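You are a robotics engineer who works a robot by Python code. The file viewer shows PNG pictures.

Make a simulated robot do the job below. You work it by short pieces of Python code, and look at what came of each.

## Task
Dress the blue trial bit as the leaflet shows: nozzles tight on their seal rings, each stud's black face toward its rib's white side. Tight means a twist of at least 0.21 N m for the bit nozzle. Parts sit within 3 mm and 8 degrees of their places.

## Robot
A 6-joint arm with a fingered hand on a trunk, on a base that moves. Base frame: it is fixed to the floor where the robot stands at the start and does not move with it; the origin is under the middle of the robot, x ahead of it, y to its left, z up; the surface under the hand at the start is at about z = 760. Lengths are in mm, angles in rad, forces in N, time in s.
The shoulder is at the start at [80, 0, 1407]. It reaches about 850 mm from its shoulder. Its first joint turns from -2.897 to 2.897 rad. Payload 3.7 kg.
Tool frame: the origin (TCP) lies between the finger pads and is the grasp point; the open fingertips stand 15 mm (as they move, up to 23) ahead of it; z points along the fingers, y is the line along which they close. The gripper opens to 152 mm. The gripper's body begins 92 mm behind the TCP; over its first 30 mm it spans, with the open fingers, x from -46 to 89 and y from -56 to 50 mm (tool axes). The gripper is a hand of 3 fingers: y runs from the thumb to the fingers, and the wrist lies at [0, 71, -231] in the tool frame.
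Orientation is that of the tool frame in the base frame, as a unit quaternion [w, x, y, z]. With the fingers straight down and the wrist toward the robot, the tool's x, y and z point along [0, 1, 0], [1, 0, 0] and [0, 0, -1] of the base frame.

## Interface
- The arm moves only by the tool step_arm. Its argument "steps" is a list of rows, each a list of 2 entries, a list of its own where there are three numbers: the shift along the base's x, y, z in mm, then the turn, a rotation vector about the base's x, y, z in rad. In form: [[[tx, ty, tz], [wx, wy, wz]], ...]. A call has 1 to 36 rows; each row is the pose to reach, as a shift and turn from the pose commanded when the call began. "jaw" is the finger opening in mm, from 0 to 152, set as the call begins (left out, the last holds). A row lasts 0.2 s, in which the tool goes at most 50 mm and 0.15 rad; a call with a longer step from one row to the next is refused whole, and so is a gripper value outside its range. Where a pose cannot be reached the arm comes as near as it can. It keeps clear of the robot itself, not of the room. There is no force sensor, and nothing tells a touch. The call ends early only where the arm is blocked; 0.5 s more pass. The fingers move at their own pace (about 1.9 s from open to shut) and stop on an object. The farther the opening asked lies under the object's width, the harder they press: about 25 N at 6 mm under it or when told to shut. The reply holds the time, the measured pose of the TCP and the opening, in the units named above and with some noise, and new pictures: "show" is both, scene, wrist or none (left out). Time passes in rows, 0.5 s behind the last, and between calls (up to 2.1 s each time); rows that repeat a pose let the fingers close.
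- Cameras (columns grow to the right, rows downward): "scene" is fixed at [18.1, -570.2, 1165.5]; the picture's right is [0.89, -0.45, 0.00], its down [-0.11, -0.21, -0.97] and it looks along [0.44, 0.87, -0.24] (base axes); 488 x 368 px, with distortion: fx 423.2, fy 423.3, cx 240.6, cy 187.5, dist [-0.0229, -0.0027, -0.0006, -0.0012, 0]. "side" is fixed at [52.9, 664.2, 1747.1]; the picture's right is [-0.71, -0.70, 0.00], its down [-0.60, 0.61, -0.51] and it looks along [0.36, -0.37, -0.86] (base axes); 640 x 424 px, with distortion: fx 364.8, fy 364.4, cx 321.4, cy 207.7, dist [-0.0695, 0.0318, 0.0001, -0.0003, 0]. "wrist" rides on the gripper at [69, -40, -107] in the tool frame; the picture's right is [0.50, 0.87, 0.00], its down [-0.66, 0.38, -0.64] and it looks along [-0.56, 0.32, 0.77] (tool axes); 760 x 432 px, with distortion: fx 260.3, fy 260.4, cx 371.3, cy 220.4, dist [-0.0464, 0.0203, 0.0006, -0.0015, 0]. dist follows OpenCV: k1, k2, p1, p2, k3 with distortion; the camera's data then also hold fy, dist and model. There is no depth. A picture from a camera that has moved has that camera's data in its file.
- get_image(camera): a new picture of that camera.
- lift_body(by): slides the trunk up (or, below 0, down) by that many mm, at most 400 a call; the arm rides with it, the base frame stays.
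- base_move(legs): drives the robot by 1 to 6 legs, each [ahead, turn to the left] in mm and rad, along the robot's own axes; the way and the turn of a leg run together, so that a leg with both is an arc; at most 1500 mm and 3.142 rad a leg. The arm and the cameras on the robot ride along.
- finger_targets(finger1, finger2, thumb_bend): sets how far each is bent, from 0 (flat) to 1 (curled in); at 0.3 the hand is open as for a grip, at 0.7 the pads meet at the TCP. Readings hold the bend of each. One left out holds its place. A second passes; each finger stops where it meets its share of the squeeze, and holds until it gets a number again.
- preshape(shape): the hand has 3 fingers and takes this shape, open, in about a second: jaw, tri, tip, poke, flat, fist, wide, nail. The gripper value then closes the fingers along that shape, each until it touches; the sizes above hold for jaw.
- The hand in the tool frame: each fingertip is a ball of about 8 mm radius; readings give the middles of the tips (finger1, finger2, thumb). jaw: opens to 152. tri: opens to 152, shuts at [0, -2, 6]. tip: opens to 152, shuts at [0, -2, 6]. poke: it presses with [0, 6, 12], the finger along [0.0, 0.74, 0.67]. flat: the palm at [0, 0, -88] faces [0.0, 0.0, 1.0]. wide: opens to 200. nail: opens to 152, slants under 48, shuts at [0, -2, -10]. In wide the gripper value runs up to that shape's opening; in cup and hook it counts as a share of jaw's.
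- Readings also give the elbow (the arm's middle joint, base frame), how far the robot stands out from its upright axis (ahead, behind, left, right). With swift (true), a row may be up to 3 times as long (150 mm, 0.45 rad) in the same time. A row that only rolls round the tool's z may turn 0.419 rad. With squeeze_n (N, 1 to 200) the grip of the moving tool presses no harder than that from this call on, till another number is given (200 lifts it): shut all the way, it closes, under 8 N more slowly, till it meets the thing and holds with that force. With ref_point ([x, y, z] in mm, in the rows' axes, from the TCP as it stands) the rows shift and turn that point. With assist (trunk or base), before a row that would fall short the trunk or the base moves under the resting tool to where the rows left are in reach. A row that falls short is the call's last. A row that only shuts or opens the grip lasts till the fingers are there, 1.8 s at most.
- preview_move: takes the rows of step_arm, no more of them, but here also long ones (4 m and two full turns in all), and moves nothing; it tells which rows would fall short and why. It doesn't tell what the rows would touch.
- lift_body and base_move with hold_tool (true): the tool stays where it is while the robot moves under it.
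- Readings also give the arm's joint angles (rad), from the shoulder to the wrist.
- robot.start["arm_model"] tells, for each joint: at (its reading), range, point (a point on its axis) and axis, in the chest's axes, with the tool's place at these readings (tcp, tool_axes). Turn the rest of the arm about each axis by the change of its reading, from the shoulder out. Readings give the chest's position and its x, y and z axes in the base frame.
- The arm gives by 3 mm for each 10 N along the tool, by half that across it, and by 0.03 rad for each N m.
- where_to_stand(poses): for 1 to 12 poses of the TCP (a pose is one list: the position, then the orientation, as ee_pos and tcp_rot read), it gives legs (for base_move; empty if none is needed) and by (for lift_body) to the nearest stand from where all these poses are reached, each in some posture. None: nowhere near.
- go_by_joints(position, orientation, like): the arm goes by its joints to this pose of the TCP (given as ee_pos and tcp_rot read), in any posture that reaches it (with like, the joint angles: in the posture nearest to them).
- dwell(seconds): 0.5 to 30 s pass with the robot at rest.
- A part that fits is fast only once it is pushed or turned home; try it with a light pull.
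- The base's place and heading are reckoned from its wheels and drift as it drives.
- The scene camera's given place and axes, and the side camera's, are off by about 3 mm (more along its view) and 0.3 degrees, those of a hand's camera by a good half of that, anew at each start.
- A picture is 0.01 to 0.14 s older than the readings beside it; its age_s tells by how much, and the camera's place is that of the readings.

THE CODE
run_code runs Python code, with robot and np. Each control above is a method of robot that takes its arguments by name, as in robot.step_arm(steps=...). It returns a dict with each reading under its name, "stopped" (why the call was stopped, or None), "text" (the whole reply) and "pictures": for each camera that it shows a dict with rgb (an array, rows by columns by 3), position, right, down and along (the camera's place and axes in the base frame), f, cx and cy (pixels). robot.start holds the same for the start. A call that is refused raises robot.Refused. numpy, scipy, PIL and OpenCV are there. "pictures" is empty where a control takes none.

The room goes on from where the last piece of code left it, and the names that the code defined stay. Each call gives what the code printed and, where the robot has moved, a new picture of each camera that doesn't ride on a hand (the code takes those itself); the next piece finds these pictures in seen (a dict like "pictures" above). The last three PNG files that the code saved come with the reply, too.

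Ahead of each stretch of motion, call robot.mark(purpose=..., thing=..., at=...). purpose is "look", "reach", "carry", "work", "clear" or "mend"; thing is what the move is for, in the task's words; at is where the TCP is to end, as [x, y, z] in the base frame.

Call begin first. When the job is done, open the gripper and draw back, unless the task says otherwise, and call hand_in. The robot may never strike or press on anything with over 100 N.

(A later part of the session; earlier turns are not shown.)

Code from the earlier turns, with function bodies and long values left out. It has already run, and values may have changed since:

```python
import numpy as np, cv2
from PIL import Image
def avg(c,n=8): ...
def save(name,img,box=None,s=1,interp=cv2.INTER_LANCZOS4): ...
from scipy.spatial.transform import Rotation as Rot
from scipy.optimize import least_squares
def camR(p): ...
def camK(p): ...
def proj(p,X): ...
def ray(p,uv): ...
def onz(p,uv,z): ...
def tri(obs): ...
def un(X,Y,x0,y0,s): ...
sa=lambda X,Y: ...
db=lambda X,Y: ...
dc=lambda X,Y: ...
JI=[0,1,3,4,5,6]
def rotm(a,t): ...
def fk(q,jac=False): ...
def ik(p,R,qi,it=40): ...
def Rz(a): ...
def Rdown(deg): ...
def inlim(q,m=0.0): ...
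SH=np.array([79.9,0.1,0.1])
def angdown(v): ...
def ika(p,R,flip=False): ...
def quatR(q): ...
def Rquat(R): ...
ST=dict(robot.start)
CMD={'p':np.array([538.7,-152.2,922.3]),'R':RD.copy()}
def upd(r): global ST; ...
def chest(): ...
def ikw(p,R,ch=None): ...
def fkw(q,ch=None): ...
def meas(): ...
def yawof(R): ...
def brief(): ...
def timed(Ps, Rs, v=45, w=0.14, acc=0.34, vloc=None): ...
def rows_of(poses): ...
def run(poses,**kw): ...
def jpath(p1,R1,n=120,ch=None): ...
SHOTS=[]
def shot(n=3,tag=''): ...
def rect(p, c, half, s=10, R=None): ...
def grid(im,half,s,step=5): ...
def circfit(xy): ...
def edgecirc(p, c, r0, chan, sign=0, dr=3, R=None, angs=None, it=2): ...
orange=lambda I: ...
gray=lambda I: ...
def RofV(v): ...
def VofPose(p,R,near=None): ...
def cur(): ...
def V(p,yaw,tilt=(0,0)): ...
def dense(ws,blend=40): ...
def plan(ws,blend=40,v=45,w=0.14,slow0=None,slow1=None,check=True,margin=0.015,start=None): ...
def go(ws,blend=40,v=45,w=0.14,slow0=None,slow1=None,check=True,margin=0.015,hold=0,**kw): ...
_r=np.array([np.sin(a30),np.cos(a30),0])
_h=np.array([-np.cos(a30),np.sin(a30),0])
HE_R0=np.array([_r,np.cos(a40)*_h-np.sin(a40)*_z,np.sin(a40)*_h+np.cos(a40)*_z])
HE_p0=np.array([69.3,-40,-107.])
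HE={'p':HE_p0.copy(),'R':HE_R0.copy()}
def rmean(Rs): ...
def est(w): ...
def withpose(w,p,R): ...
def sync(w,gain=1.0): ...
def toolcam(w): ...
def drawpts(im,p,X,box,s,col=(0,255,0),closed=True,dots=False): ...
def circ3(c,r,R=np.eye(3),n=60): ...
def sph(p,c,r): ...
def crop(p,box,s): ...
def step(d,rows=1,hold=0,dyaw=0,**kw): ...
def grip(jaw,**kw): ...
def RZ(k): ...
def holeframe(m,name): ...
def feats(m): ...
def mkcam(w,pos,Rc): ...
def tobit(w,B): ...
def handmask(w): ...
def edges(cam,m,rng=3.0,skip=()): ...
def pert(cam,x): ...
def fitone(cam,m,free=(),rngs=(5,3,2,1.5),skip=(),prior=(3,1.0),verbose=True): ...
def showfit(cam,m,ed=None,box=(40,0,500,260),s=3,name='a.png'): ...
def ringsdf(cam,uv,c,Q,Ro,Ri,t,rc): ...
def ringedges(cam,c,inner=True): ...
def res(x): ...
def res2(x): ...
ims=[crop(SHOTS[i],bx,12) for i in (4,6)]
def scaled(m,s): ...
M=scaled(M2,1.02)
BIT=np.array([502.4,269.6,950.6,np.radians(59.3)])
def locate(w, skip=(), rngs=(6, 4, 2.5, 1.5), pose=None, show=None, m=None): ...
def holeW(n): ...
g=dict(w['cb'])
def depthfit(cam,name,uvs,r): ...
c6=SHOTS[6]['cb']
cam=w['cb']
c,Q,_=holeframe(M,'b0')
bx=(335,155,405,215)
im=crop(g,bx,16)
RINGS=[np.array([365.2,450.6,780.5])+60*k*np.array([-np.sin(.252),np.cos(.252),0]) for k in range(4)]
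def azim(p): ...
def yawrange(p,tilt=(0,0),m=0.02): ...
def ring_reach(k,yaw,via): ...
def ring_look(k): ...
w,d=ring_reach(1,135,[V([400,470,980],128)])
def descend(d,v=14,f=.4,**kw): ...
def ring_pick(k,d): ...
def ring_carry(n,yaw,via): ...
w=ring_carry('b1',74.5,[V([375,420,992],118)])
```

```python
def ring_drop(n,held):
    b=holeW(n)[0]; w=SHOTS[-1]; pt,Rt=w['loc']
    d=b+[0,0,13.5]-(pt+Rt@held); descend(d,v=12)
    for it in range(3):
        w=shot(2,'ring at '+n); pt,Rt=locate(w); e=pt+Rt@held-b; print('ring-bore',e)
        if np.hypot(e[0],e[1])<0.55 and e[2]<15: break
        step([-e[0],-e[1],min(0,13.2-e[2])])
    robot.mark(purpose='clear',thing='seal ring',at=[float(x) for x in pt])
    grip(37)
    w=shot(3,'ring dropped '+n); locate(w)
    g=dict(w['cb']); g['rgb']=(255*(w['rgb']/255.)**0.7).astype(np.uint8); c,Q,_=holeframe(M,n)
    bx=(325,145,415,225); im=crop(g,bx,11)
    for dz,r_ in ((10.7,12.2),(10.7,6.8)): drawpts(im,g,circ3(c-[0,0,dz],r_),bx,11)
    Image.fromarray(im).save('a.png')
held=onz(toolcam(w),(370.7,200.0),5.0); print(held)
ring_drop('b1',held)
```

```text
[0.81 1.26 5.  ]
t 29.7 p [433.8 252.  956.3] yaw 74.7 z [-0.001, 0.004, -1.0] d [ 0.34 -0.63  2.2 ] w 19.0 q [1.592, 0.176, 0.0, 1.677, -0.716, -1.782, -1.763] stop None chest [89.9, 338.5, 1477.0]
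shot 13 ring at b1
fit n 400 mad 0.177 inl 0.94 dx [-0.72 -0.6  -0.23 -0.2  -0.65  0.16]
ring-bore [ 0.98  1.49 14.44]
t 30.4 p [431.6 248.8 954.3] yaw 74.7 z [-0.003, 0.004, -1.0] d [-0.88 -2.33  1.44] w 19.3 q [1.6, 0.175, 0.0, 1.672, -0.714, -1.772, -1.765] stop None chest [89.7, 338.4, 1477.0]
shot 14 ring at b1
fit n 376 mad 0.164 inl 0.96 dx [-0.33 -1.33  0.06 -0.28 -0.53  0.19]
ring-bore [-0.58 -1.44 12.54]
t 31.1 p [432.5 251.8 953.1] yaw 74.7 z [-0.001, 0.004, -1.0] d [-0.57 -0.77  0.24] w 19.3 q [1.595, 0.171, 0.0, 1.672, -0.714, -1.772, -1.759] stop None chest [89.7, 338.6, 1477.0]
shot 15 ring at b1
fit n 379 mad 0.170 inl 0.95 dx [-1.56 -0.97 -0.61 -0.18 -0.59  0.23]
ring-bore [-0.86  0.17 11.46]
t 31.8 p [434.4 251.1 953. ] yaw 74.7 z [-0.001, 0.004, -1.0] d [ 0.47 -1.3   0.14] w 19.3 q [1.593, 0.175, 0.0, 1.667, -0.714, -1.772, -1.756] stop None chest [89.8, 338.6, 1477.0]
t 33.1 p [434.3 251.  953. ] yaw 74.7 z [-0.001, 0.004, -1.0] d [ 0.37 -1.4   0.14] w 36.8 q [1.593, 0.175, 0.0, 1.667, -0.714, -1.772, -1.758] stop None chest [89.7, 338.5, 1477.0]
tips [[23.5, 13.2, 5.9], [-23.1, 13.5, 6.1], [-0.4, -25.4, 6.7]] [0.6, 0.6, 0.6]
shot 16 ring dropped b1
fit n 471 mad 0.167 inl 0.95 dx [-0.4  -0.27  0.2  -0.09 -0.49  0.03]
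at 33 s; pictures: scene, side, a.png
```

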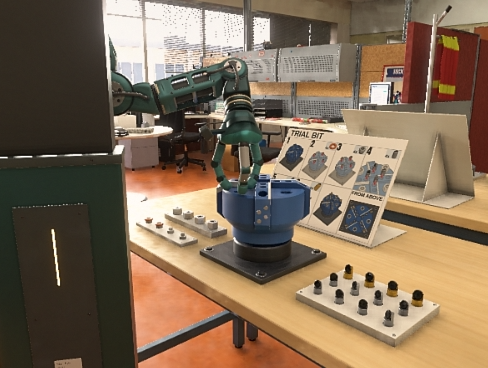

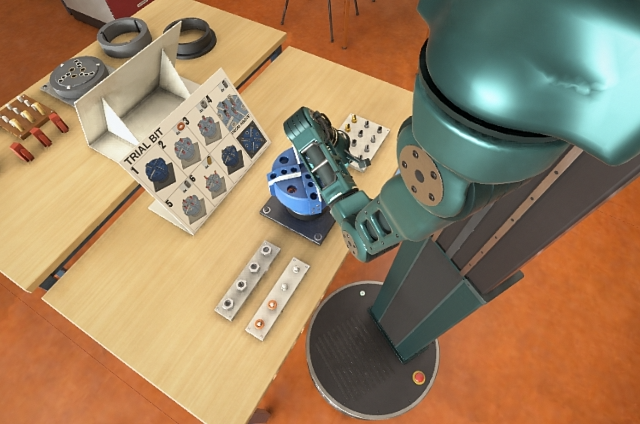

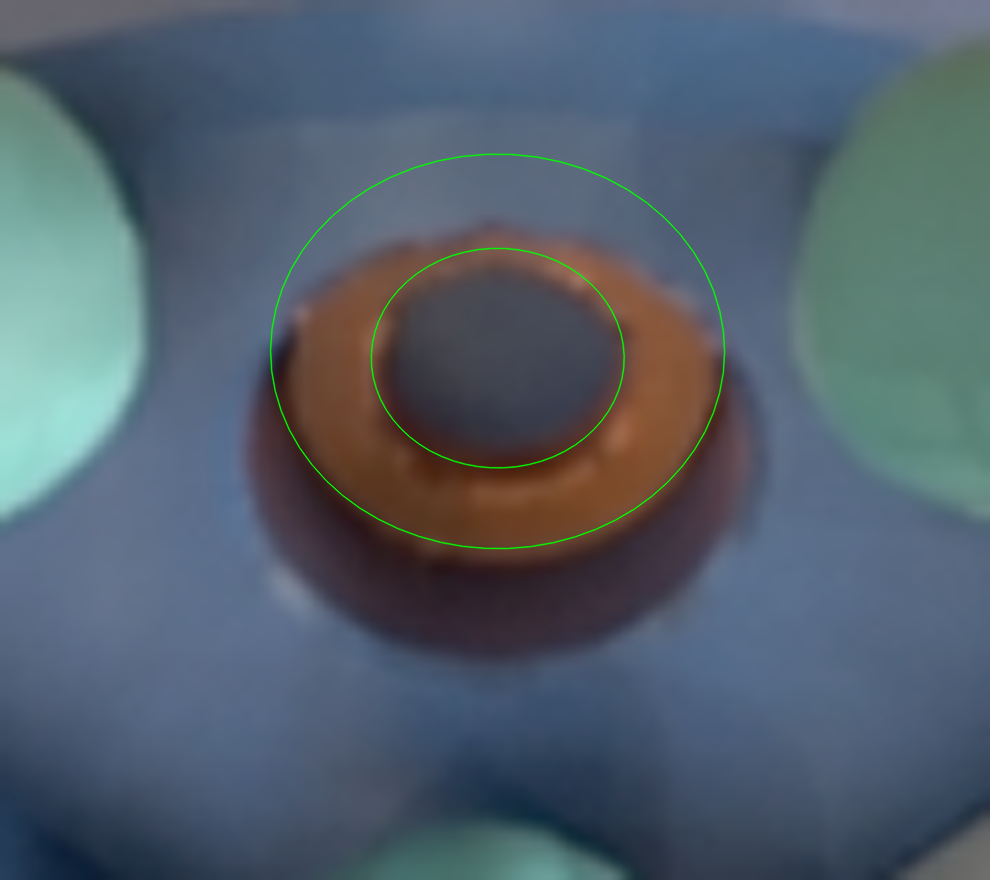

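```python
np.set_printoptions(precision=2,suppress=True,linewidth=200)
CH0=(np.array([89.7,338.6,1477.0]),Rz(1.3159))
prev=None
for i in range(3,len(SHOTS)):
    w=SHOTS[i]; p,R=w['cmd']; p=p+([1.8,1.3,-1.4] if i<=9 else 0)
    qc=ikw(p,R,CH0); qm=np.array(w['st']['joint angles'])
    s=''
    if 'loc' in w:
        ql=ikw(*w['loc'],CH0); s='loc-cmd %s  %s'%(w['loc'][0]-p,np.round((ql-qc)[JI]*1e3,1))
    print(i,'move',np.round((qc-prev)[JI]*1e3).astype(int) if prev is not None else '','err',np.round((qm-qc)[JI]*1e3,1),s); prev=qc
```

```text
3 move  err [ 6.9 -5.4  6.  -0.9  3.4 -8.6] 
4 move [-11  -6   6   0  -7   9] err [ 4.2 -1.5 -2.8 -2.8  5.5 -3.4] 
5 move [0 0 0 0 0 0] err [ 6.2 -1.5  0.2 -2.8  3.5 -5.4] 
6 move [ 432  327  341   77 -524 -426] err [  2.9   5.1 -15.3   1.8   9.7  -1.4] loc-cmd [ 1.15  0.29 -1.75]  [  1.6   4.2 -11.4   4.8   4.5   0.5]
7 move [ -4 -20 -32   1  38  36] err [ 4.1  0.3 -2.4  0.6  4.3 -4.9] loc-cmd [-0.2   0.24 -0.14]  [ 1.2  0.4 -0.3  3.5 -0.  -4. ]
8 move [  0   3 -14   0   9   7] err [ 2.4 -0.2 -0.2  0.4  2.3 -5.3] loc-cmd [-0.42  0.41  0.06]  [ 0.8 -0.1  1.3  3.5 -0.9 -4.6]
9 move [0 0 0 0 0 0] err [ 2.4 -2.2 -0.2  0.4  4.3 -5.3] loc-cmd [-0.77  0.23 -0.02]  [ 1.8 -1.6  3.1  4.4 -0.3 -4.8]
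10 move [-667 -310 -210  -55  316  438] err [-2.8  0.4 -3.2 -5.3 -7.2  2.7] 
11 move [   2   32 -114  -17   62   56] err [-2.7  1.1 -3.1 -3.9 -8.4  2.7] 
12 move [ 915  274  384   14 -589 -328] err [  9.3   0.1   2.1   2.8   3.1 -12.9] loc-cmd [-0.39 -2.28  0.99]  [ 12.5   0.5   5.7  10.9   4.6 -14.5]
13 move [ -3  -6 -51   9  41  41] err [  5.1   0.2   6.4   1.2  -1.2 -11.9] loc-cmd [ 0.58 -0.78  1.93]  [  6.9   0.9   8.3   8.6   0.9 -12.6]
14 move [ 5 -2 -2  1  6 -1] err [  8.3   1.3   3.3   2.1   2.7 -13.1] loc-cmd [-0.   -2.22  1.27]  [ 11.    0.8   5.9   8.9   4.6 -14. ]
15 move [-4  1 -1  0 -3  3] err [  7.6  -3.3   4.    2.6   5.3 -10.4] loc-cmd [-0.86 -2.05  0.19]  [ 11.   -2.5   6.1   9.    7.5 -12.4]
16 move [ 0  3 -3  0  1  1] err [  5.8  -1.8   2.4   2.5   4.8 -10.1] loc-cmd [-0.49 -1.48  0.23]  [  9.3  -1.5   4.9   9.    5.7 -10.9]
at 33 s; pictures: none, as the robot has not moved
```

```python
w,d=ring_reach(2,140,[V([380,450,985],125)])
ring_pick(2,d)
w=ring_carry('b2',56,[V([390,440,992],122)])
```

```text
t 36.3 p [334.3 565.7 807.1] yaw 140.1 z [-0.006, -0.001, -1.0] d [-0.98 -1.11  0.6 ] w 37.7 q [0.466, -0.065, 0.0, 1.391, -0.714, -1.372, -1.433] stop None chest [89.8, 338.8, 1477.0]
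shot 17 ring2
ring [335.87 567.46 780.5 ] 12.68280652690174 0.20746635782890976 d [  2.2    1.62 -20.66]
t 37.5 p [335.3 569.  786.2] yaw 140.1 z [-0.004, -0.002, -1.0] d [-2.17  0.57  0.36] w 37.7 q [0.461, -0.026, 0.0, 1.264, -0.728, -1.307, -1.368] stop None chest [89.6, 338.6, 1477.0]
shot 18 ring2
ring [334.76 567.39 780.5 ] 12.71775654005475 0.211109797824804 d [ 0.87 -1.86  0.46]
t 37.9 p [337.  566.5 785.3] yaw 140.1 z [-0.006, -0.001, -1.0] d [-1.35 -0.06 -0.54] w 37.7 q [0.466, -0.03, 0.0, 1.269, -0.728, -1.306, -1.374] stop None chest [89.6, 338.6, 1477.0]
shot 19 ring2
ring [336.47 566.15 780.5 ] 12.691256919339223 0.24236393609632323 d [ 0.57 -0.1   0.91]
t 39.4 p [336.8 566.4 785.2] yaw 140.1 z [-0.004, -0.002, -1.0] d [-1.55 -0.16 -0.64] w 20.6 q [0.466, -0.031, 0.0, 1.269, -0.728, -1.306, -1.374] stop None chest [89.7, 338.6, 1477.0]
tips [[15.6, 9.2, 6.2], [-15.9, 8.5, 5.9], [0.0, -16.9, 6.0]] [0.65, 0.65, 0.65]
t 43.5 p [520.6 198.5 969.7] yaw 56.2 z [-0.006, 0.002, -1.0] d [ 0.42 -1.33  0.1 ] w 20.7 q [1.656, 0.574, 0.0, 1.096, -0.696, -1.813, -1.447] stop None chest [89.7, 338.9, 1477.0]
shot 20 ring over b2
fit n 462 mad 0.120 inl 0.92 dx [-2.16 -1.    1.04 -0.13 -0.68 -0.03]
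[520.98 197.68 970.82] [520.73 199.52 969.45] [-0.0016, 0.0069, -1.0]
[[15.6, 9.2, 6.2], [-15.9, 8.5, 5.9], [0.0, -16.9, 6.0]]
at 43 s; pictures: scene, side, a.png, b.png
```

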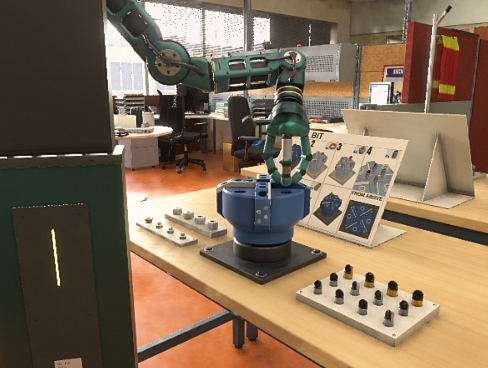

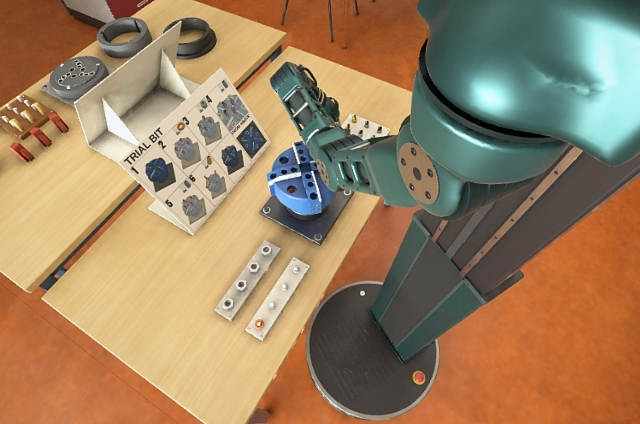

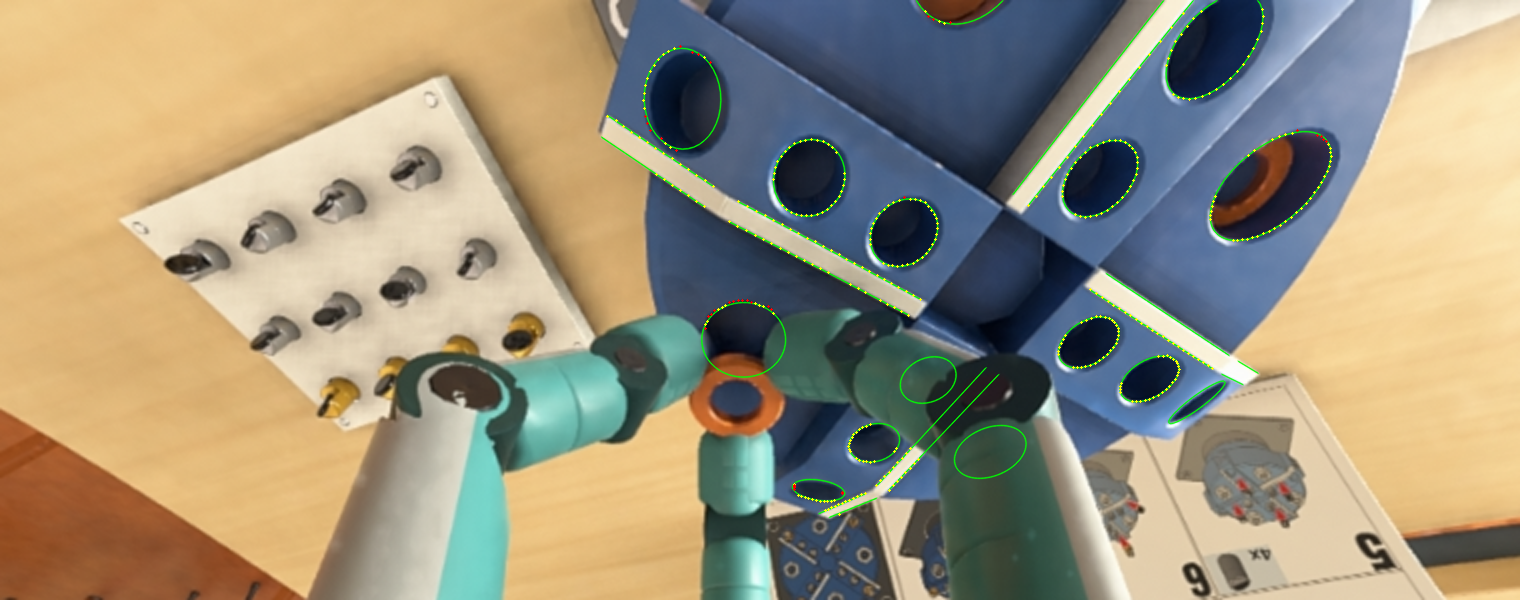

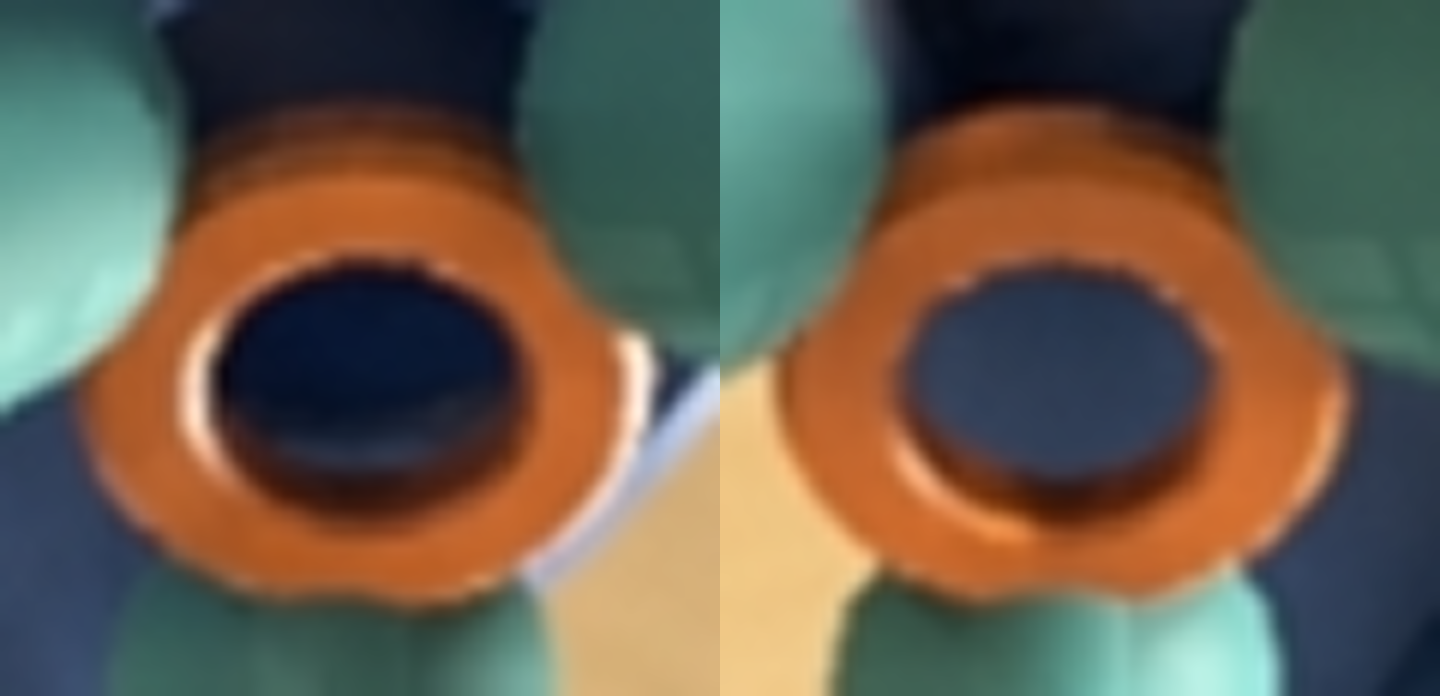

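```python
def bundle(shots,free,m,rg=1.5,loops=2):
    m=dict(m); cams=[SHOTS[i]['cb'] for i in shots]
    for L in range(loops):
        E=[edges(c,m,rg) for c in cams]; m0=dict(m); nf=len(free)
        def mk(x):
            mm=dict(m0)
            for k,v in zip(free,x[:nf]): mm[k]=m0[k]+v*(0.02 if k=='al' else 1)
            return mm
        def res(x):
            X=feats(mk(x))[0]
            return np.concatenate([((proj(pert(c,x[nf+6*j:nf+6*j+6]),X[e[0]])-e[1])*e[2]).sum(1) for j,(c,e) in enumerate(zip(cams,E))]+[x*.05])
        r=least_squares(res,np.zeros(nf+6*len(cams)),loss='cauchy',f_scale=.25,max_nfev=12)
        m=mk(r.x); cams=[pert(c,r.x[nf+6*j:nf+6*j+6]) for j,c in enumerate(cams)]
        print('mad',np.median(np.abs(r.fun)))
    return m,cams
free=['ri0','ri1','ri2','ri3','rm0','rm1','rm2','rm3','so0','so1','so2','so3','x1','al','rho','rhog','hb','rhob','w1','w2','zs','yo']
Mb,cams=bundle([6,9,12,16,20],free,M)
print({k:round(float(v),3) for k,v in Mb.items()})
def toolobs(w):
    # mean of the three pose readings
    st=w['st']; p,R=est(w); pf,Rf=fkw(np.array(st['joint angles']),(np.array(st['chest position']),(lambda u:u[0]@u[2])(np.linalg.svd(np.array(st['chest axes']).T))))
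    return p,R,pf,Rf
def handeye(idx,m,BIT0,groups=None):
    cs=[fitone(SHOTS[i]['cb'],m,(),(2,1.5),verbose=False)[0] for i in idx]; ob=[est(SHOTS[i]) for i in idx]
    def res(x):
        hp=HE_p0+x[:3]; hR=HE_R0@Rot.from_rotvec(x[3:6]/1000).as_matrix(); out=[x[:3]/1.8,x[3:6]/3.5]
        Q=Rot.from_rotvec([x[10]/1000,x[11]/1000,0]).as_matrix()@Rz(BIT0[3]+x[9]/1000); out.append(x[10:12]/2)
        for c,(p,R) in zip(cs,ob):
            Rt=(camR(c)@Q.T).T@hR; pt=Q@c['position']+BIT0[:3]+x[6:9]-Rt@hp
            out+= [(pt-p)/.8,Rot.from_matrix(Rt@R.T).as_rotvec()*1000/2.]
        return np.concatenate(out)
    r=least_squares(res,np.zeros(12)); sd=np.sqrt(np.diag(np.linalg.inv(r.jac.T@r.jac)))
    print('x',r.x,'\nsd',sd,'\nright,h offs',r.x[:3]@_r,r.x[:3]@_h); print(r.fun[8:].reshape(-1,6)*[.8,.8,.8,2,2,2]); return r.x
x=handeye([6,7,8,9,12,13,14,15,16,20],Mb,BIT)
```

```text
mad 0.10590785573621031
mad 0.10238511368333295
{'ri0': 32.969, 'ri1': 30.978, 'ri2': 32.984, 'ri3': 30.96, 'rm0': 59.935, 'rm1': 57.948, 'rm2': 60.008, 'rm3': 58.029, 'so0': 19.711, 'so1': 17.646, 'so2': 19.449, 'so3': 18.545, 'x1': 74.995, 'al': 0.44, 'rho': 8.14, 'rhog': 9.635, 'rb': 72.0, 'hb': 14.074, 'rhob': 12.839, 'w1': 11.357, 'w2': 16.447, 'w3': 16.32, 'x0': 16.32, 'se': 38.76, 'zs': 0.252, 'yo': -0.009}
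x [-0.48  2.3   0.03  5.08  0.5   0.33  1.33  1.59 -0.65 -0.58  0.49  1.26] 
sd [0.8  0.82 1.8  1.37 1.39 3.1  0.8  0.96 1.82 3.13 1.32 1.34] 
right,h offs 1.7503973132147708 1.5692620989042771
[[ 0.05  0.04 -0.33  0.    2.74 -0.75]
 [ 0.15 -0.07  0.35 -0.82  0.98  0.68]
 [-0.51 -0.07  0.76 -0.08  0.16 -0.07]
 [-0.66 -0.1   0.6  -0.01  0.27 -0.24]
 [ 0.17 -0.26 -0.34  1.32 -0.92  0.7 ]
 [ 0.17  0.42 -0.39  0.2  -1.06  0.36]
 [ 1.05  0.28 -0.17 -0.98 -1.28  0.67]
 [ 0.04 -0.43 -0.85 -0.14 -0.77  1.02]
 [-0.09  0.71 -0.19 -0.88  0.17 -0.89]
 [-0.37 -0.52  0.58  0.24 -0.76 -1.57]]
at 43 s; pictures: none, as the robot has not moved
```

```python
M=dict(Mb); M.update(ri0=33,ri2=33,ri1=31,ri3=31,rm0=60,rm2=60,rm1=58,rm3=58,so0=19.6,so2=19.6,so1=17.65,so3=17.65,x1=75,al=0.438,yo=0,hb=14.05)
HE['p']=HE_p0+x[:3]; HE['R']=HE_R0@Rot.from_rotvec(x[3:6]/1000).as_matrix()
BIT=BIT+np.r_[x[6:9],x[9]/1000]; print(BIT)
tc=toolcam(w)
for uv,tips in (((369.65,198.7),SHOTS[8]),((370.7,200),SHOTS[12]),((367.85,198.8),SHOTS[20])):
    print(onz(tc,uv,5.2),np.mean(tips['st']['fingertips'],0))
def ring_drop(n,held):
    b=holeW(n)[0]; w=SHOTS[-1]; pt,Rt=locate(w)
    d=b+[0,0,13.0]-(pt+Rt@held); d[:2]*=0.8; descend(d,v=12)
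    for it in range(3):
        w=shot(2,'ring at '+n); pt,Rt=locate(w); e=pt+Rt@held-b; print('ring-bore',e)
        if np.hypot(e[0],e[1])<0.85 and e[2]<15.5: break
        step([-e[0]*.65,-e[1]*.65,min(0,13.5-e[2])])
    robot.mark(purpose='clear',thing='seal ring',at=[float(x) for x in pt])
    grip(37)
    w=shot(3,'ring dropped '+n); locate(w)
    g=dict(w['cb']); g['rgb']=(255*(w['rgb']/255.)**0.7).astype(np.uint8); c,Q,_=holeframe(M,n)
    bx=(325,145,415,225); im=crop(g,bx,11)
    for dz,r_ in ((10.2,11.6),(10.2,7.2)): drawpts(im,g,circ3(c-[0,0,dz],r_),bx,11)
    Image.fromarray(im).save('a.png')
ring_drop('b2',onz(tc,(367.85,198.8),5.2))
```

```text
[503.73 271.19 949.95   1.03]
[-0.42  1.84  5.2 ] [-0.03  0.43  6.5 ]
[-0.87  2.74  5.2 ] [-0.37  1.33  6.37]
[-0.95  1.05  5.2 ] [-0.1   0.27  6.03]
fit n 465 mad 0.103 inl 0.91 dx [-0.63  0.27  0.56 -0.14 -0.06 -0.15]
t 44.8 p [518.5 199.3 954.2] yaw 56.2 z [-0.006, 0.002, -1.0] d [-1.53 -2.2   0.61] w 21.5 q [1.655, 0.571, 0.0, 1.038, -0.688, -1.768, -1.407] stop None chest [89.7, 338.6, 1477.0]
shot 21 ring at b2
fit n 397 mad 0.111 inl 0.92 dx [-0.14  0.21 -0.75 -0.16 -0.08 -0.16]
ring-bore [-1.47 -1.21 12.37]
t 45.5 p [520.  200.5 953.4] yaw 56.2 z [-0.008, 0.002, -1.0] d [-0.98 -1.78 -0.19] w 21.6 q [1.653, 0.571, 0.0, 1.037, -0.688, -1.768, -1.405] stop None chest [89.8, 338.6, 1477.0]
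shot 22 ring at b2
fit n 380 mad 0.276 inl 0.68 dx [ 1.09  2.66  1.29 -1.49  1.54 -0.79]
ring-bore [-1.47 -0.64 13.8 ]
t 46.2 p [521.7 201.1 953.8] yaw 56.2 z [-0.008, 0.002, -1.0] d [-0.24 -1.6   0.52] w 21.6 q [1.651, 0.578, 0.0, 1.026, -0.686, -1.765, -1.4] stop None chest [89.9, 338.5, 1477.0]
shot 23 ring at b2
fit n 379 mad 0.286 inl 0.70 dx [ 0.93  2.83  1.38 -1.24  1.64 -0.66]
ring-bore [ 0.25 -0.24 13.58]
t 47.6 p [521.7 200.9 953.9] yaw 56.2 z [-0.006, 0.002, -1.0] d [-0.24 -1.8   0.62] w 36.9 q [1.651, 0.578, 0.0, 1.026, -0.686, -1.765, -1.4] stop None chest [89.9, 338.4, 1477.0]
tips [[21.6, 12.7, 6.1], [-23.2, 12.8, 5.9], [0.4, -26.3, 6.6]] [0.61, 0.61, 0.6]
shot 24 ring dropped b2
fit n 442 mad 0.125 inl 0.95 dx [-0.92  1.15  0.04 -0.1  -0.06 -0.06]
at 48 s; pictures: scene, side, a.png
```

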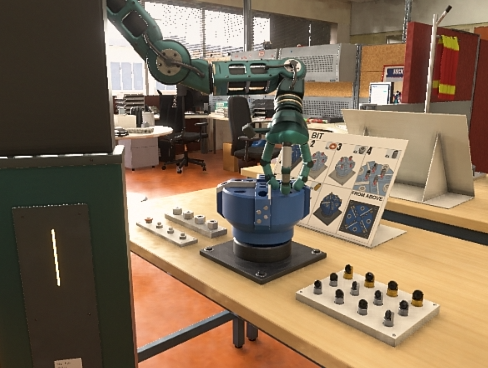

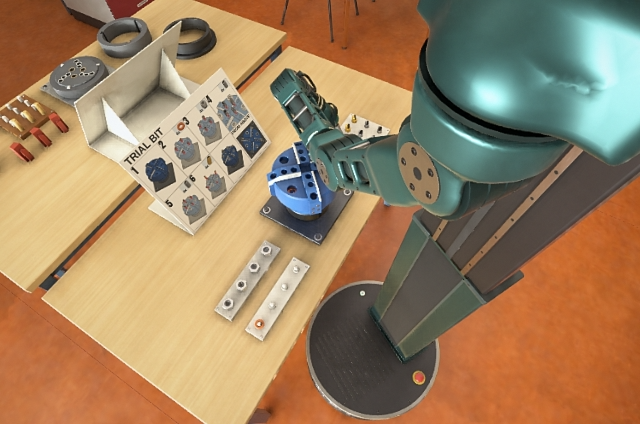

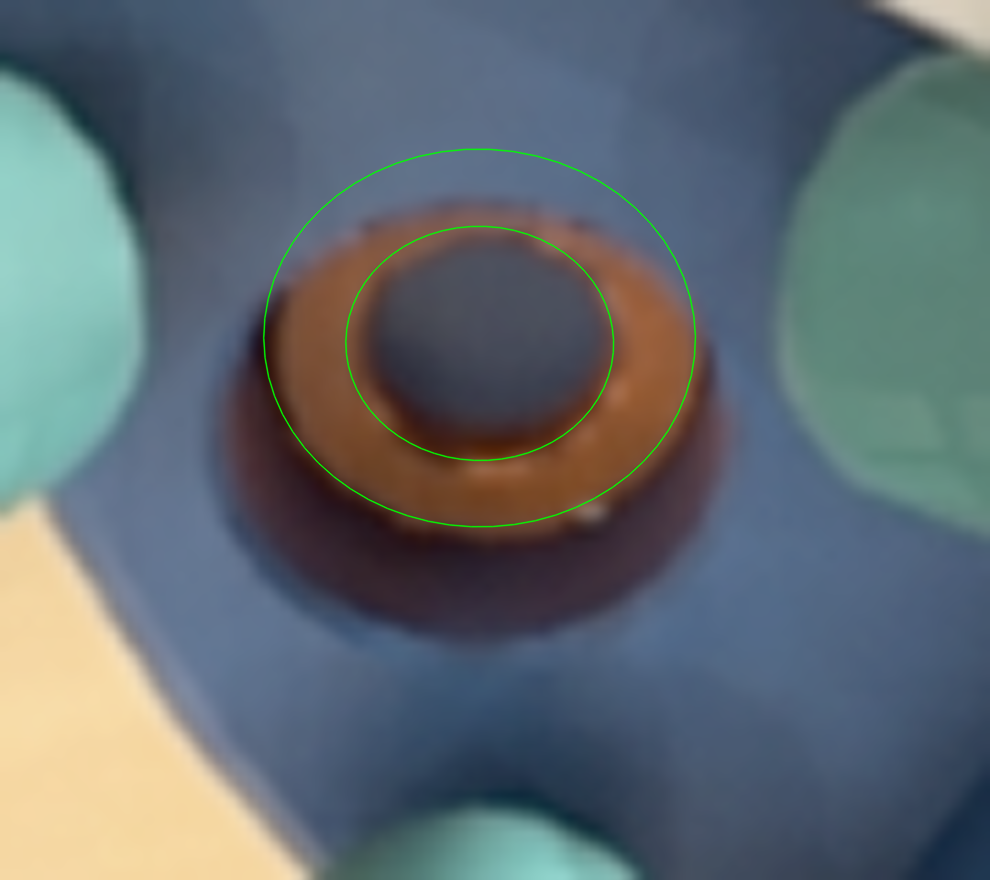

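```python
HE['p']=HE['p']-0.5*_r-0.6*_h
def locate(w,skip=(),pose=None,show=None,m=None,verbose=True):
    m=m or M; p,R=est(w) if pose is None else pose
    if 'mask' not in w: w['mask']=handmask(w)
    cb=tobit(withpose(w,p,R),BIT); best=None; rng=np.random.default_rng(0)
    tries=[(cb,(4,3,2,1.5)),(cb,(2.5,2,2,1.5)),(cb,(7,5,3,2,1.5))]+[(pert(cb,np.r_[rng.normal(0,1.3,3),0,0,0]),(4,3,2,1.5)) for _ in range(6)]
    for k,(c0,rg) in enumerate(tries):
        try: cf,_,ed=fitone(c0,m,(),rg,skip,prior=(3,.5),verbose=False)
        except Exception as ex: continue
        sc=np.exp(-(ed[3]/.3)**2).sum()
        if best is None or sc>best[0]: best=(sc,cf,ed)
        if k>=1 and np.mean(np.abs(best[2][3])<.5)>.9: break
    sc,cf,ed=best
    Q=Rz(BIT[3]); Rc=camR(cf)@Q.T; Rt=Rc.T@HE['R']; pt=Q@cf['position']+BIT[:3]-Rt@HE['p']
    w['cb']=cf; w['ed']=ed; w['loc']=(pt,Rt); w['q']=float(np.mean(np.abs(ed[3])<.5))
    if verbose: print('fit n',len(ed[0]),'mad %.3f'%np.median(np.abs(ed[3])),'inl %.2f'%w['q'],'vs readings',pt-p,(Rot.from_matrix(Rt@R.T).as_rotvec()*1e3).round(1))
    if show: showfit(cf,m,ed,box=(0,0,760,300),s=2,name=show)
    return pt,Rt
for i in (21,22,23,24): print(locate(SHOTS[i])[0])
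def ring_look(k):
    w=shot(2,'ring%d'%k); p,R=est(w); ww=withpose(w,p,R); c,r,e=edgecirc(ww,RINGS[k],12.6,orange,-1,dr=4)
    d=c-(p+R@[0,0.6,5.6]); print('ring',c,r,e,'d',d); return w,d
w,d=ring_reach(3,150,[V([390,430,992],122),V([345,550,950],145)])
ring_pick(3,d*[.7,.7,1])
w=ring_carry('b3',134.5,[V([385,500,985],140)])
```

```text
fit n 399 mad 0.102 inl 0.92 vs readings [ 0.56  0.31 -0.62] [-0.1 -1.8 -1.6]
[519.29 200.31 953.48]
fit n 401 mad 0.102 inl 0.94 vs readings [-0.03  0.12  0.21] [-1.1 -2.1 -0.6]
[519.87 201.2  953.28]
fit n 397 mad 0.106 inl 0.95 vs readings [-0.63  0.13  0.19] [-0.3 -1.8 -0.6]
[521.52 201.53 953.16]
fit n 442 mad 0.108 inl 0.94 vs readings [-0.71  0.21  0.12] [ 0.1 -1.2 -0.6]
[521.5  201.39 953.18]
t 51.6 p [319.1 623.1 805.4] yaw 150.2 z [0.003, -0.005, -1.0] d [-1.22 -1.81 -1.1 ] w 39.0 q [0.286, 0.014, 0.0, 1.297, -0.721, -1.363, -1.419] stop None chest [89.7, 338.7, 1477.0]
shot 25 ring3
ring [321.51 625.57 780.5 ] 12.712440604115747 0.19354393771169764 d [  3.7    1.91 -18.78]
t 52.8 p [321.7 624.3 788.6] yaw 150.2 z [0.002, -0.003, -1.0] d [-1.21 -1.95  0.88] w 39.0 q [0.293, 0.047, 0.0, 1.183, -0.735, -1.297, -1.367] stop None chest [89.6, 338.6, 1477.0]
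shot 26 ring3
ring [322.01 627.9  780.5 ] 12.874461873040973 0.1448972384873013 d [ 0.8   2.37 -2.28]
t 53.2 p [322.4 627.5 787.8] yaw 150.2 z [0.005, -0.004, -1.0] d [-1.31 -1.13  0.08] w 39.0 q [0.288, 0.058, 0.0, 1.171, -0.735, -1.299, -1.361] stop None chest [89.7, 338.6, 1477.0]
shot 27 ring3
ring [321.23 627.05 780.5 ] 12.77240209598878 0.27476591525676497 d [ 0.11 -2.23 -0.99]
t 54.5 p [322.1 627.2 787.8] yaw 150.2 z [0.005, -0.004, -1.0] d [-1.61 -1.43  0.08] w 21.4 q [0.288, 0.056, 0.0, 1.171, -0.735, -1.299, -1.363] stop None chest [89.7, 338.7, 1477.0]
tips [[16.2, 9.2, 6.3], [-13.9, 7.9, 5.9], [-0.1, -18.2, 6.0]] [0.65, 0.66, 0.64]
t 58.2 p [572.2 287.6 972.4] yaw 134.8 z [-0.004, -0.006, -1.0] d [-1.31 -1.34  3.5 ] w 21.3 q [1.503, 0.375, 0.0, 1.443, -0.401, -1.241, -2.524] stop None chest [89.6, 338.8, 1477.0]
shot 28 ring over b3
fit n 400 mad 0.101 inl 0.96 vs readings [-1.21  1.01 -0.33] [ 1.8  0.2 -0.8]
[570.75 289.3  971.86] [571.96 288.3  972.19] [-0.0038, -0.004, -1.0]
[[16.2, 9.2, 6.3], [-13.9, 7.9, 5.9], [-0.1, -18.2, 6.0]]
at 58 s; pictures: scene, side, a.png, b.png
```

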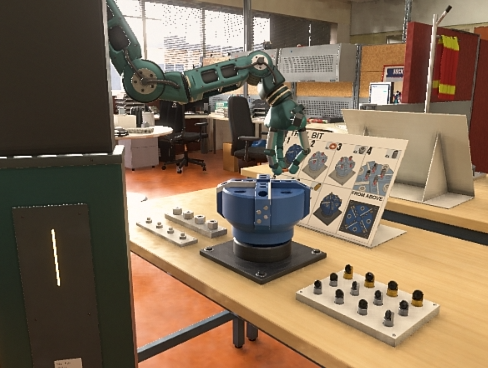

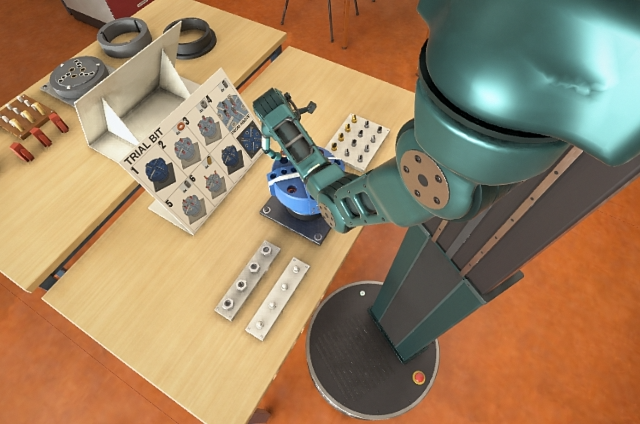

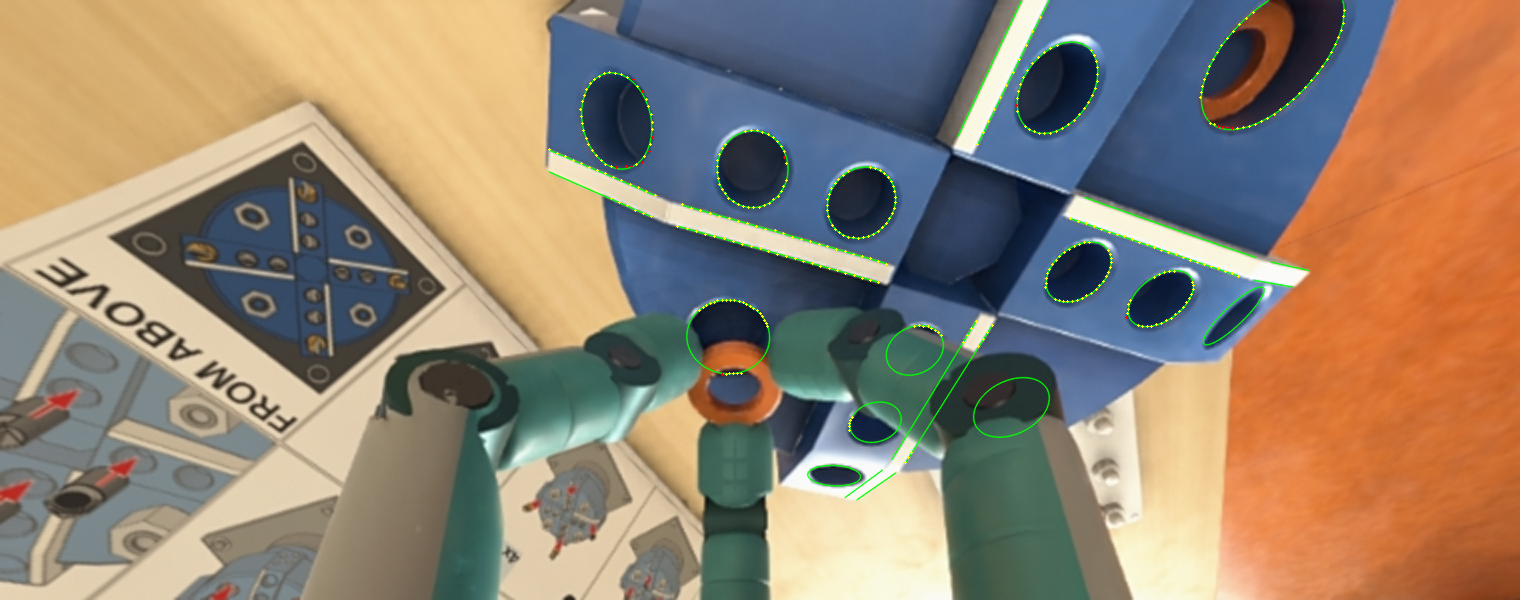

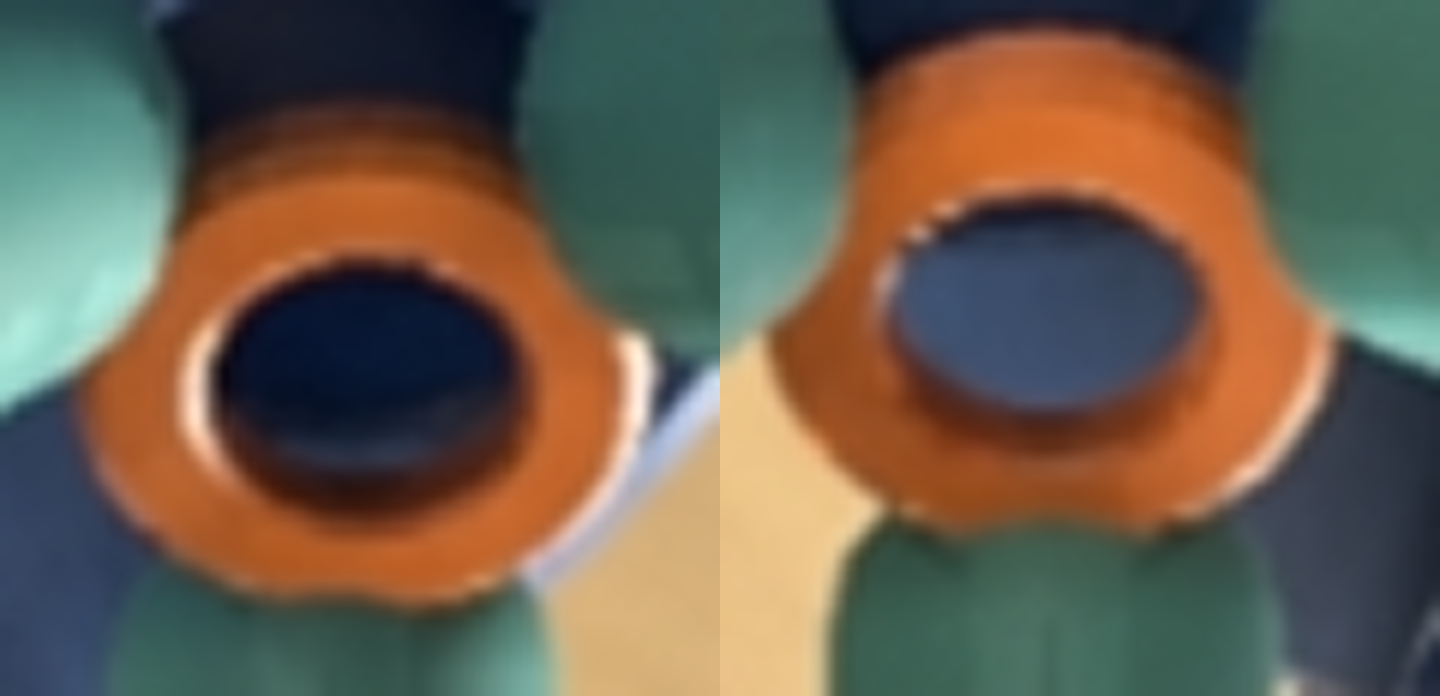

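```python
tc=toolcam(w)
for z in (5,6,7,8): print(onz(tc,(366.9,193.2),z))
print(onz(tc,(369.65,198.7),5.2),onz(tc,(367.85,198.8),5.2))
held=onz(tc,(366.9,193.2),7.0)
def ring_drop(n,held):
    b=holeW(n)[0]; w=SHOTS[-1]; pt,Rt=locate(w); hz=18.4-held[2]
    d=b+[0,0,hz]-(pt+Rt@held); d[:2]*=0.8; descend(d,v=12)
    for it in range(3):
        w=shot(2,'ring at '+n); pt,Rt=locate(w); e=pt+Rt@held-b; print('ring-bore',e)
        if np.hypot(e[0],e[1])<0.85 and e[2]<hz+2.5: break
        step([-e[0]*.65,-e[1]*.65,min(0,hz+.5-e[2])])
    robot.mark(purpose='clear',thing='seal ring',at=[float(x) for x in pt])
    grip(40)
    w=shot(3,'ring dropped '+n); locate(w)
    g=dict(w['cb']); g['rgb']=(255*(w['rgb']/255.)**0.7).astype(np.uint8); c,Q,_=holeframe(M,n)
    bx=(325,145,415,225); im=crop(g,bx,11)
    for dz,r_ in ((10.2,11.6),(10.2,7.2)): drawpts(im,g,circ3(c-[0,0,dz],r_),bx,11)
    Image.fromarray(im).save('a.png')
ring_drop('b3',held)
```

```text
[ 2.29 -1.93  5.  ]
[ 1.69 -1.6   6.  ]
[ 1.09 -1.28  7.  ]
[ 0.5  -0.95  8.  ]
[-0.15  1.11  5.2 ] [-0.68  0.32  5.2 ]
fit n 400 mad 0.101 inl 0.96 vs readings [-1.21  1.01 -0.33] [ 1.8  0.2 -0.8]
t 59.5 p [574.5 289.7 951.6] yaw 134.8 z [-0.004, -0.006, -1.0] d [-1.15 -0.3   0.26] w 22.3 q [1.496, 0.375, 0.0, 1.367, -0.415, -1.173, -2.485] stop None chest [89.7, 338.6, 1477.0]
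shot 29 ring at b3
fit n 373 mad 0.103 inl 0.96 vs readings [-1.41  1.17 -0.25] [ 1.4 -0.1 -1.6]
ring-bore [-0.31  0.67  8.78]
t 60.9 p [574.5 289.6 951.7] yaw 134.8 z [-0.004, -0.006, -1.0] d [-1.15 -0.4   0.36] w 39.9 q [1.496, 0.375, 0.0, 1.367, -0.415, -1.173, -2.485] stop None chest [89.8, 338.5, 1477.0]
tips [[25.0, 13.3, 5.8], [-24.3, 14.2, 5.4], [0.8, -28.0, 6.5]] [0.6, 0.6, 0.59]
shot 30 ring dropped b3
fit n 405 mad 0.101 inl 0.95 vs readings [-1.36  1.13 -0.2 ] [ 1.9 -0.5 -1.5]
at 61 s; pictures: scene, side, a.png
```

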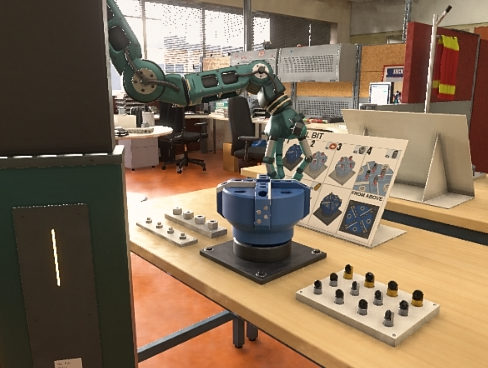

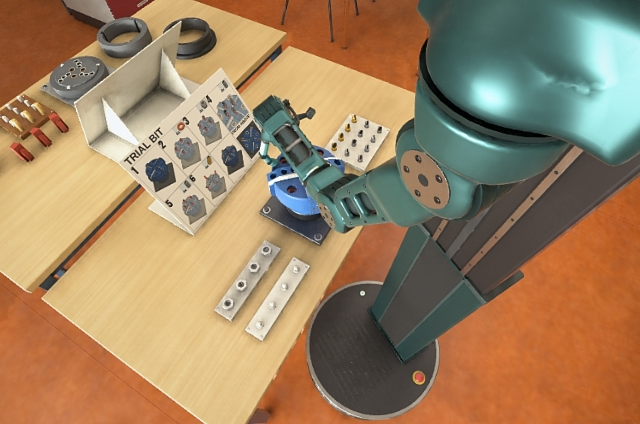

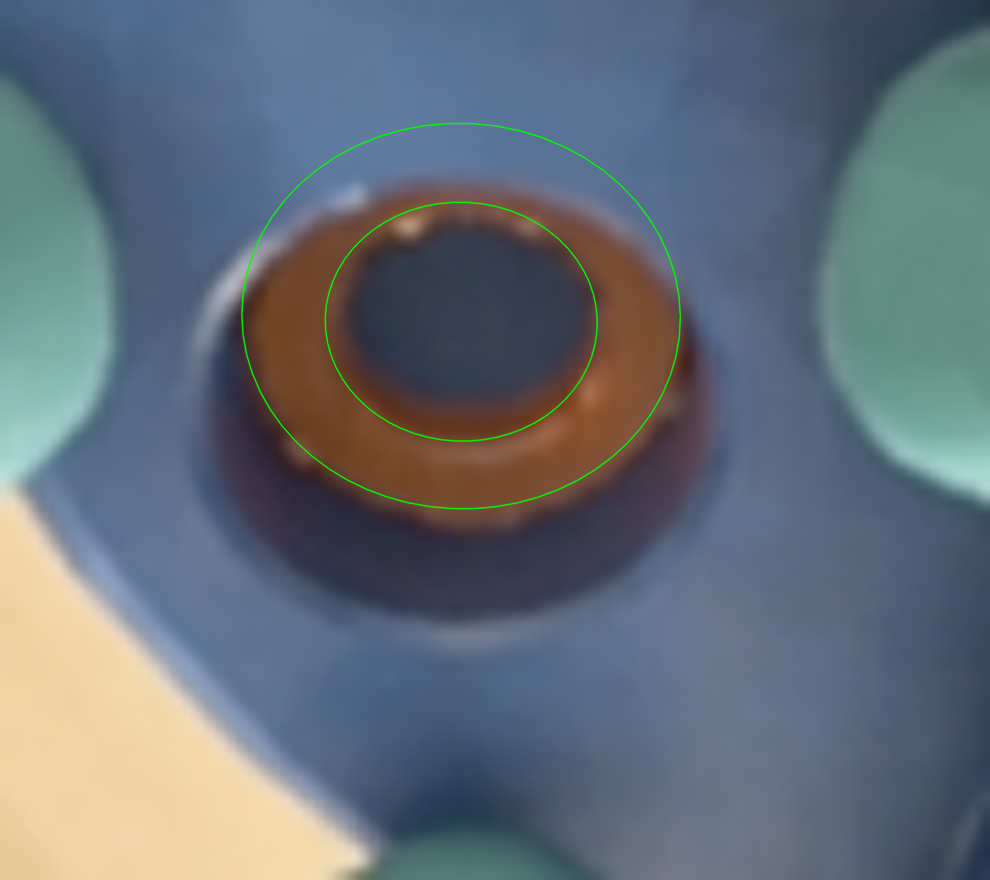

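```python
def wc(i): return withpose(SHOTS[i],*est(SHOTS[i]))
NZ=[np.array([462,475,796.])+60*k*np.array([-np.sin(.252),np.cos(.252),0]) for k in range(4)]
for k in range(4):
    obs=[]
    for i in (0,2,6,7,8,10,12,13,16,17,18,25,26):
        c=wc(i); u=proj(c,NZ[k])
        if not(10<u[0]<750 and 10<u[1]<420) or (NZ[k]-c['position'])@c['along']<20: continue
        hm=handmask(c)
        if hm[int(u[1])-8:int(u[1])+9,int(u[0])-8:int(u[0])+9].any(): continue
        try: cc,r_,e=edgecirc(c,NZ[k],7.3,gray,1,dr=4,it=3)
        except Exception: continue
        if e<0.2 and 6.5<r_<8.2: obs.append((i,c,proj(c,cc),r_))
    X,er=tri([(o[1],o[2]) for o in obs]); print(k,X,[o[0] for o in obs],er,[round(o[3],2) for o in obs]); NZ[k]=X
ims=[]
for k,i in ((0,2),(1,2),(2,10),(3,17)):
    ims.append(np.vstack([grid(rect(wc(i),NZ[k],24,8),24,8),grid(rect(wc(0),NZ[k],24,8),24,8),grid(rect(wc(12),NZ[k],24,8),24,8)]))
Image.fromarray(np.hstack(ims)).save('a.png')
save('b.png',SHOTS[3]['rgb'],(225,235,345,345),10)
```

```text
Traceback (most recent call last):
  File "code38", line 14, in <module>
    X,er=tri([(o[1],o[2]) for o in obs]); print(k,X,[o[0] for o in obs],er,[round(o[3],2) for o in obs]); NZ[k]=X
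         ~~~^^^^^^^^^^^^^^^^^^^^^^^^^^^^
  File "code3", line 28, in tri
    X=np.linalg.solve(A,b)
numpy.linalg.LinAlgError: Singular matrix
at 61 s; pictures: none, as the robot has not moved
```

```python
ims=[]
for k,i in ((0,2),(1,2),(2,17),(3,25)):
    ims.append(np.vstack([grid(rect(wc(i),NZ[k],24,8),24,8),grid(rect(wc(0),NZ[k],24,8),24,8),grid(rect(wc(12),NZ[k],24,8),24,8)]))
Image.fromarray(np.hstack(ims)).save('a.png')
save('b.png',SHOTS[3]['rgb'],(225,235,345,345),10)
print(NZ)
```

```text
[array([462., 475., 796.]), array([447.04, 533.1 , 796.  ]), array([432.08, 591.21, 796.  ]), array([417.12, 649.31, 796.  ])]
at 61 s; pictures: a.png, b.png
```

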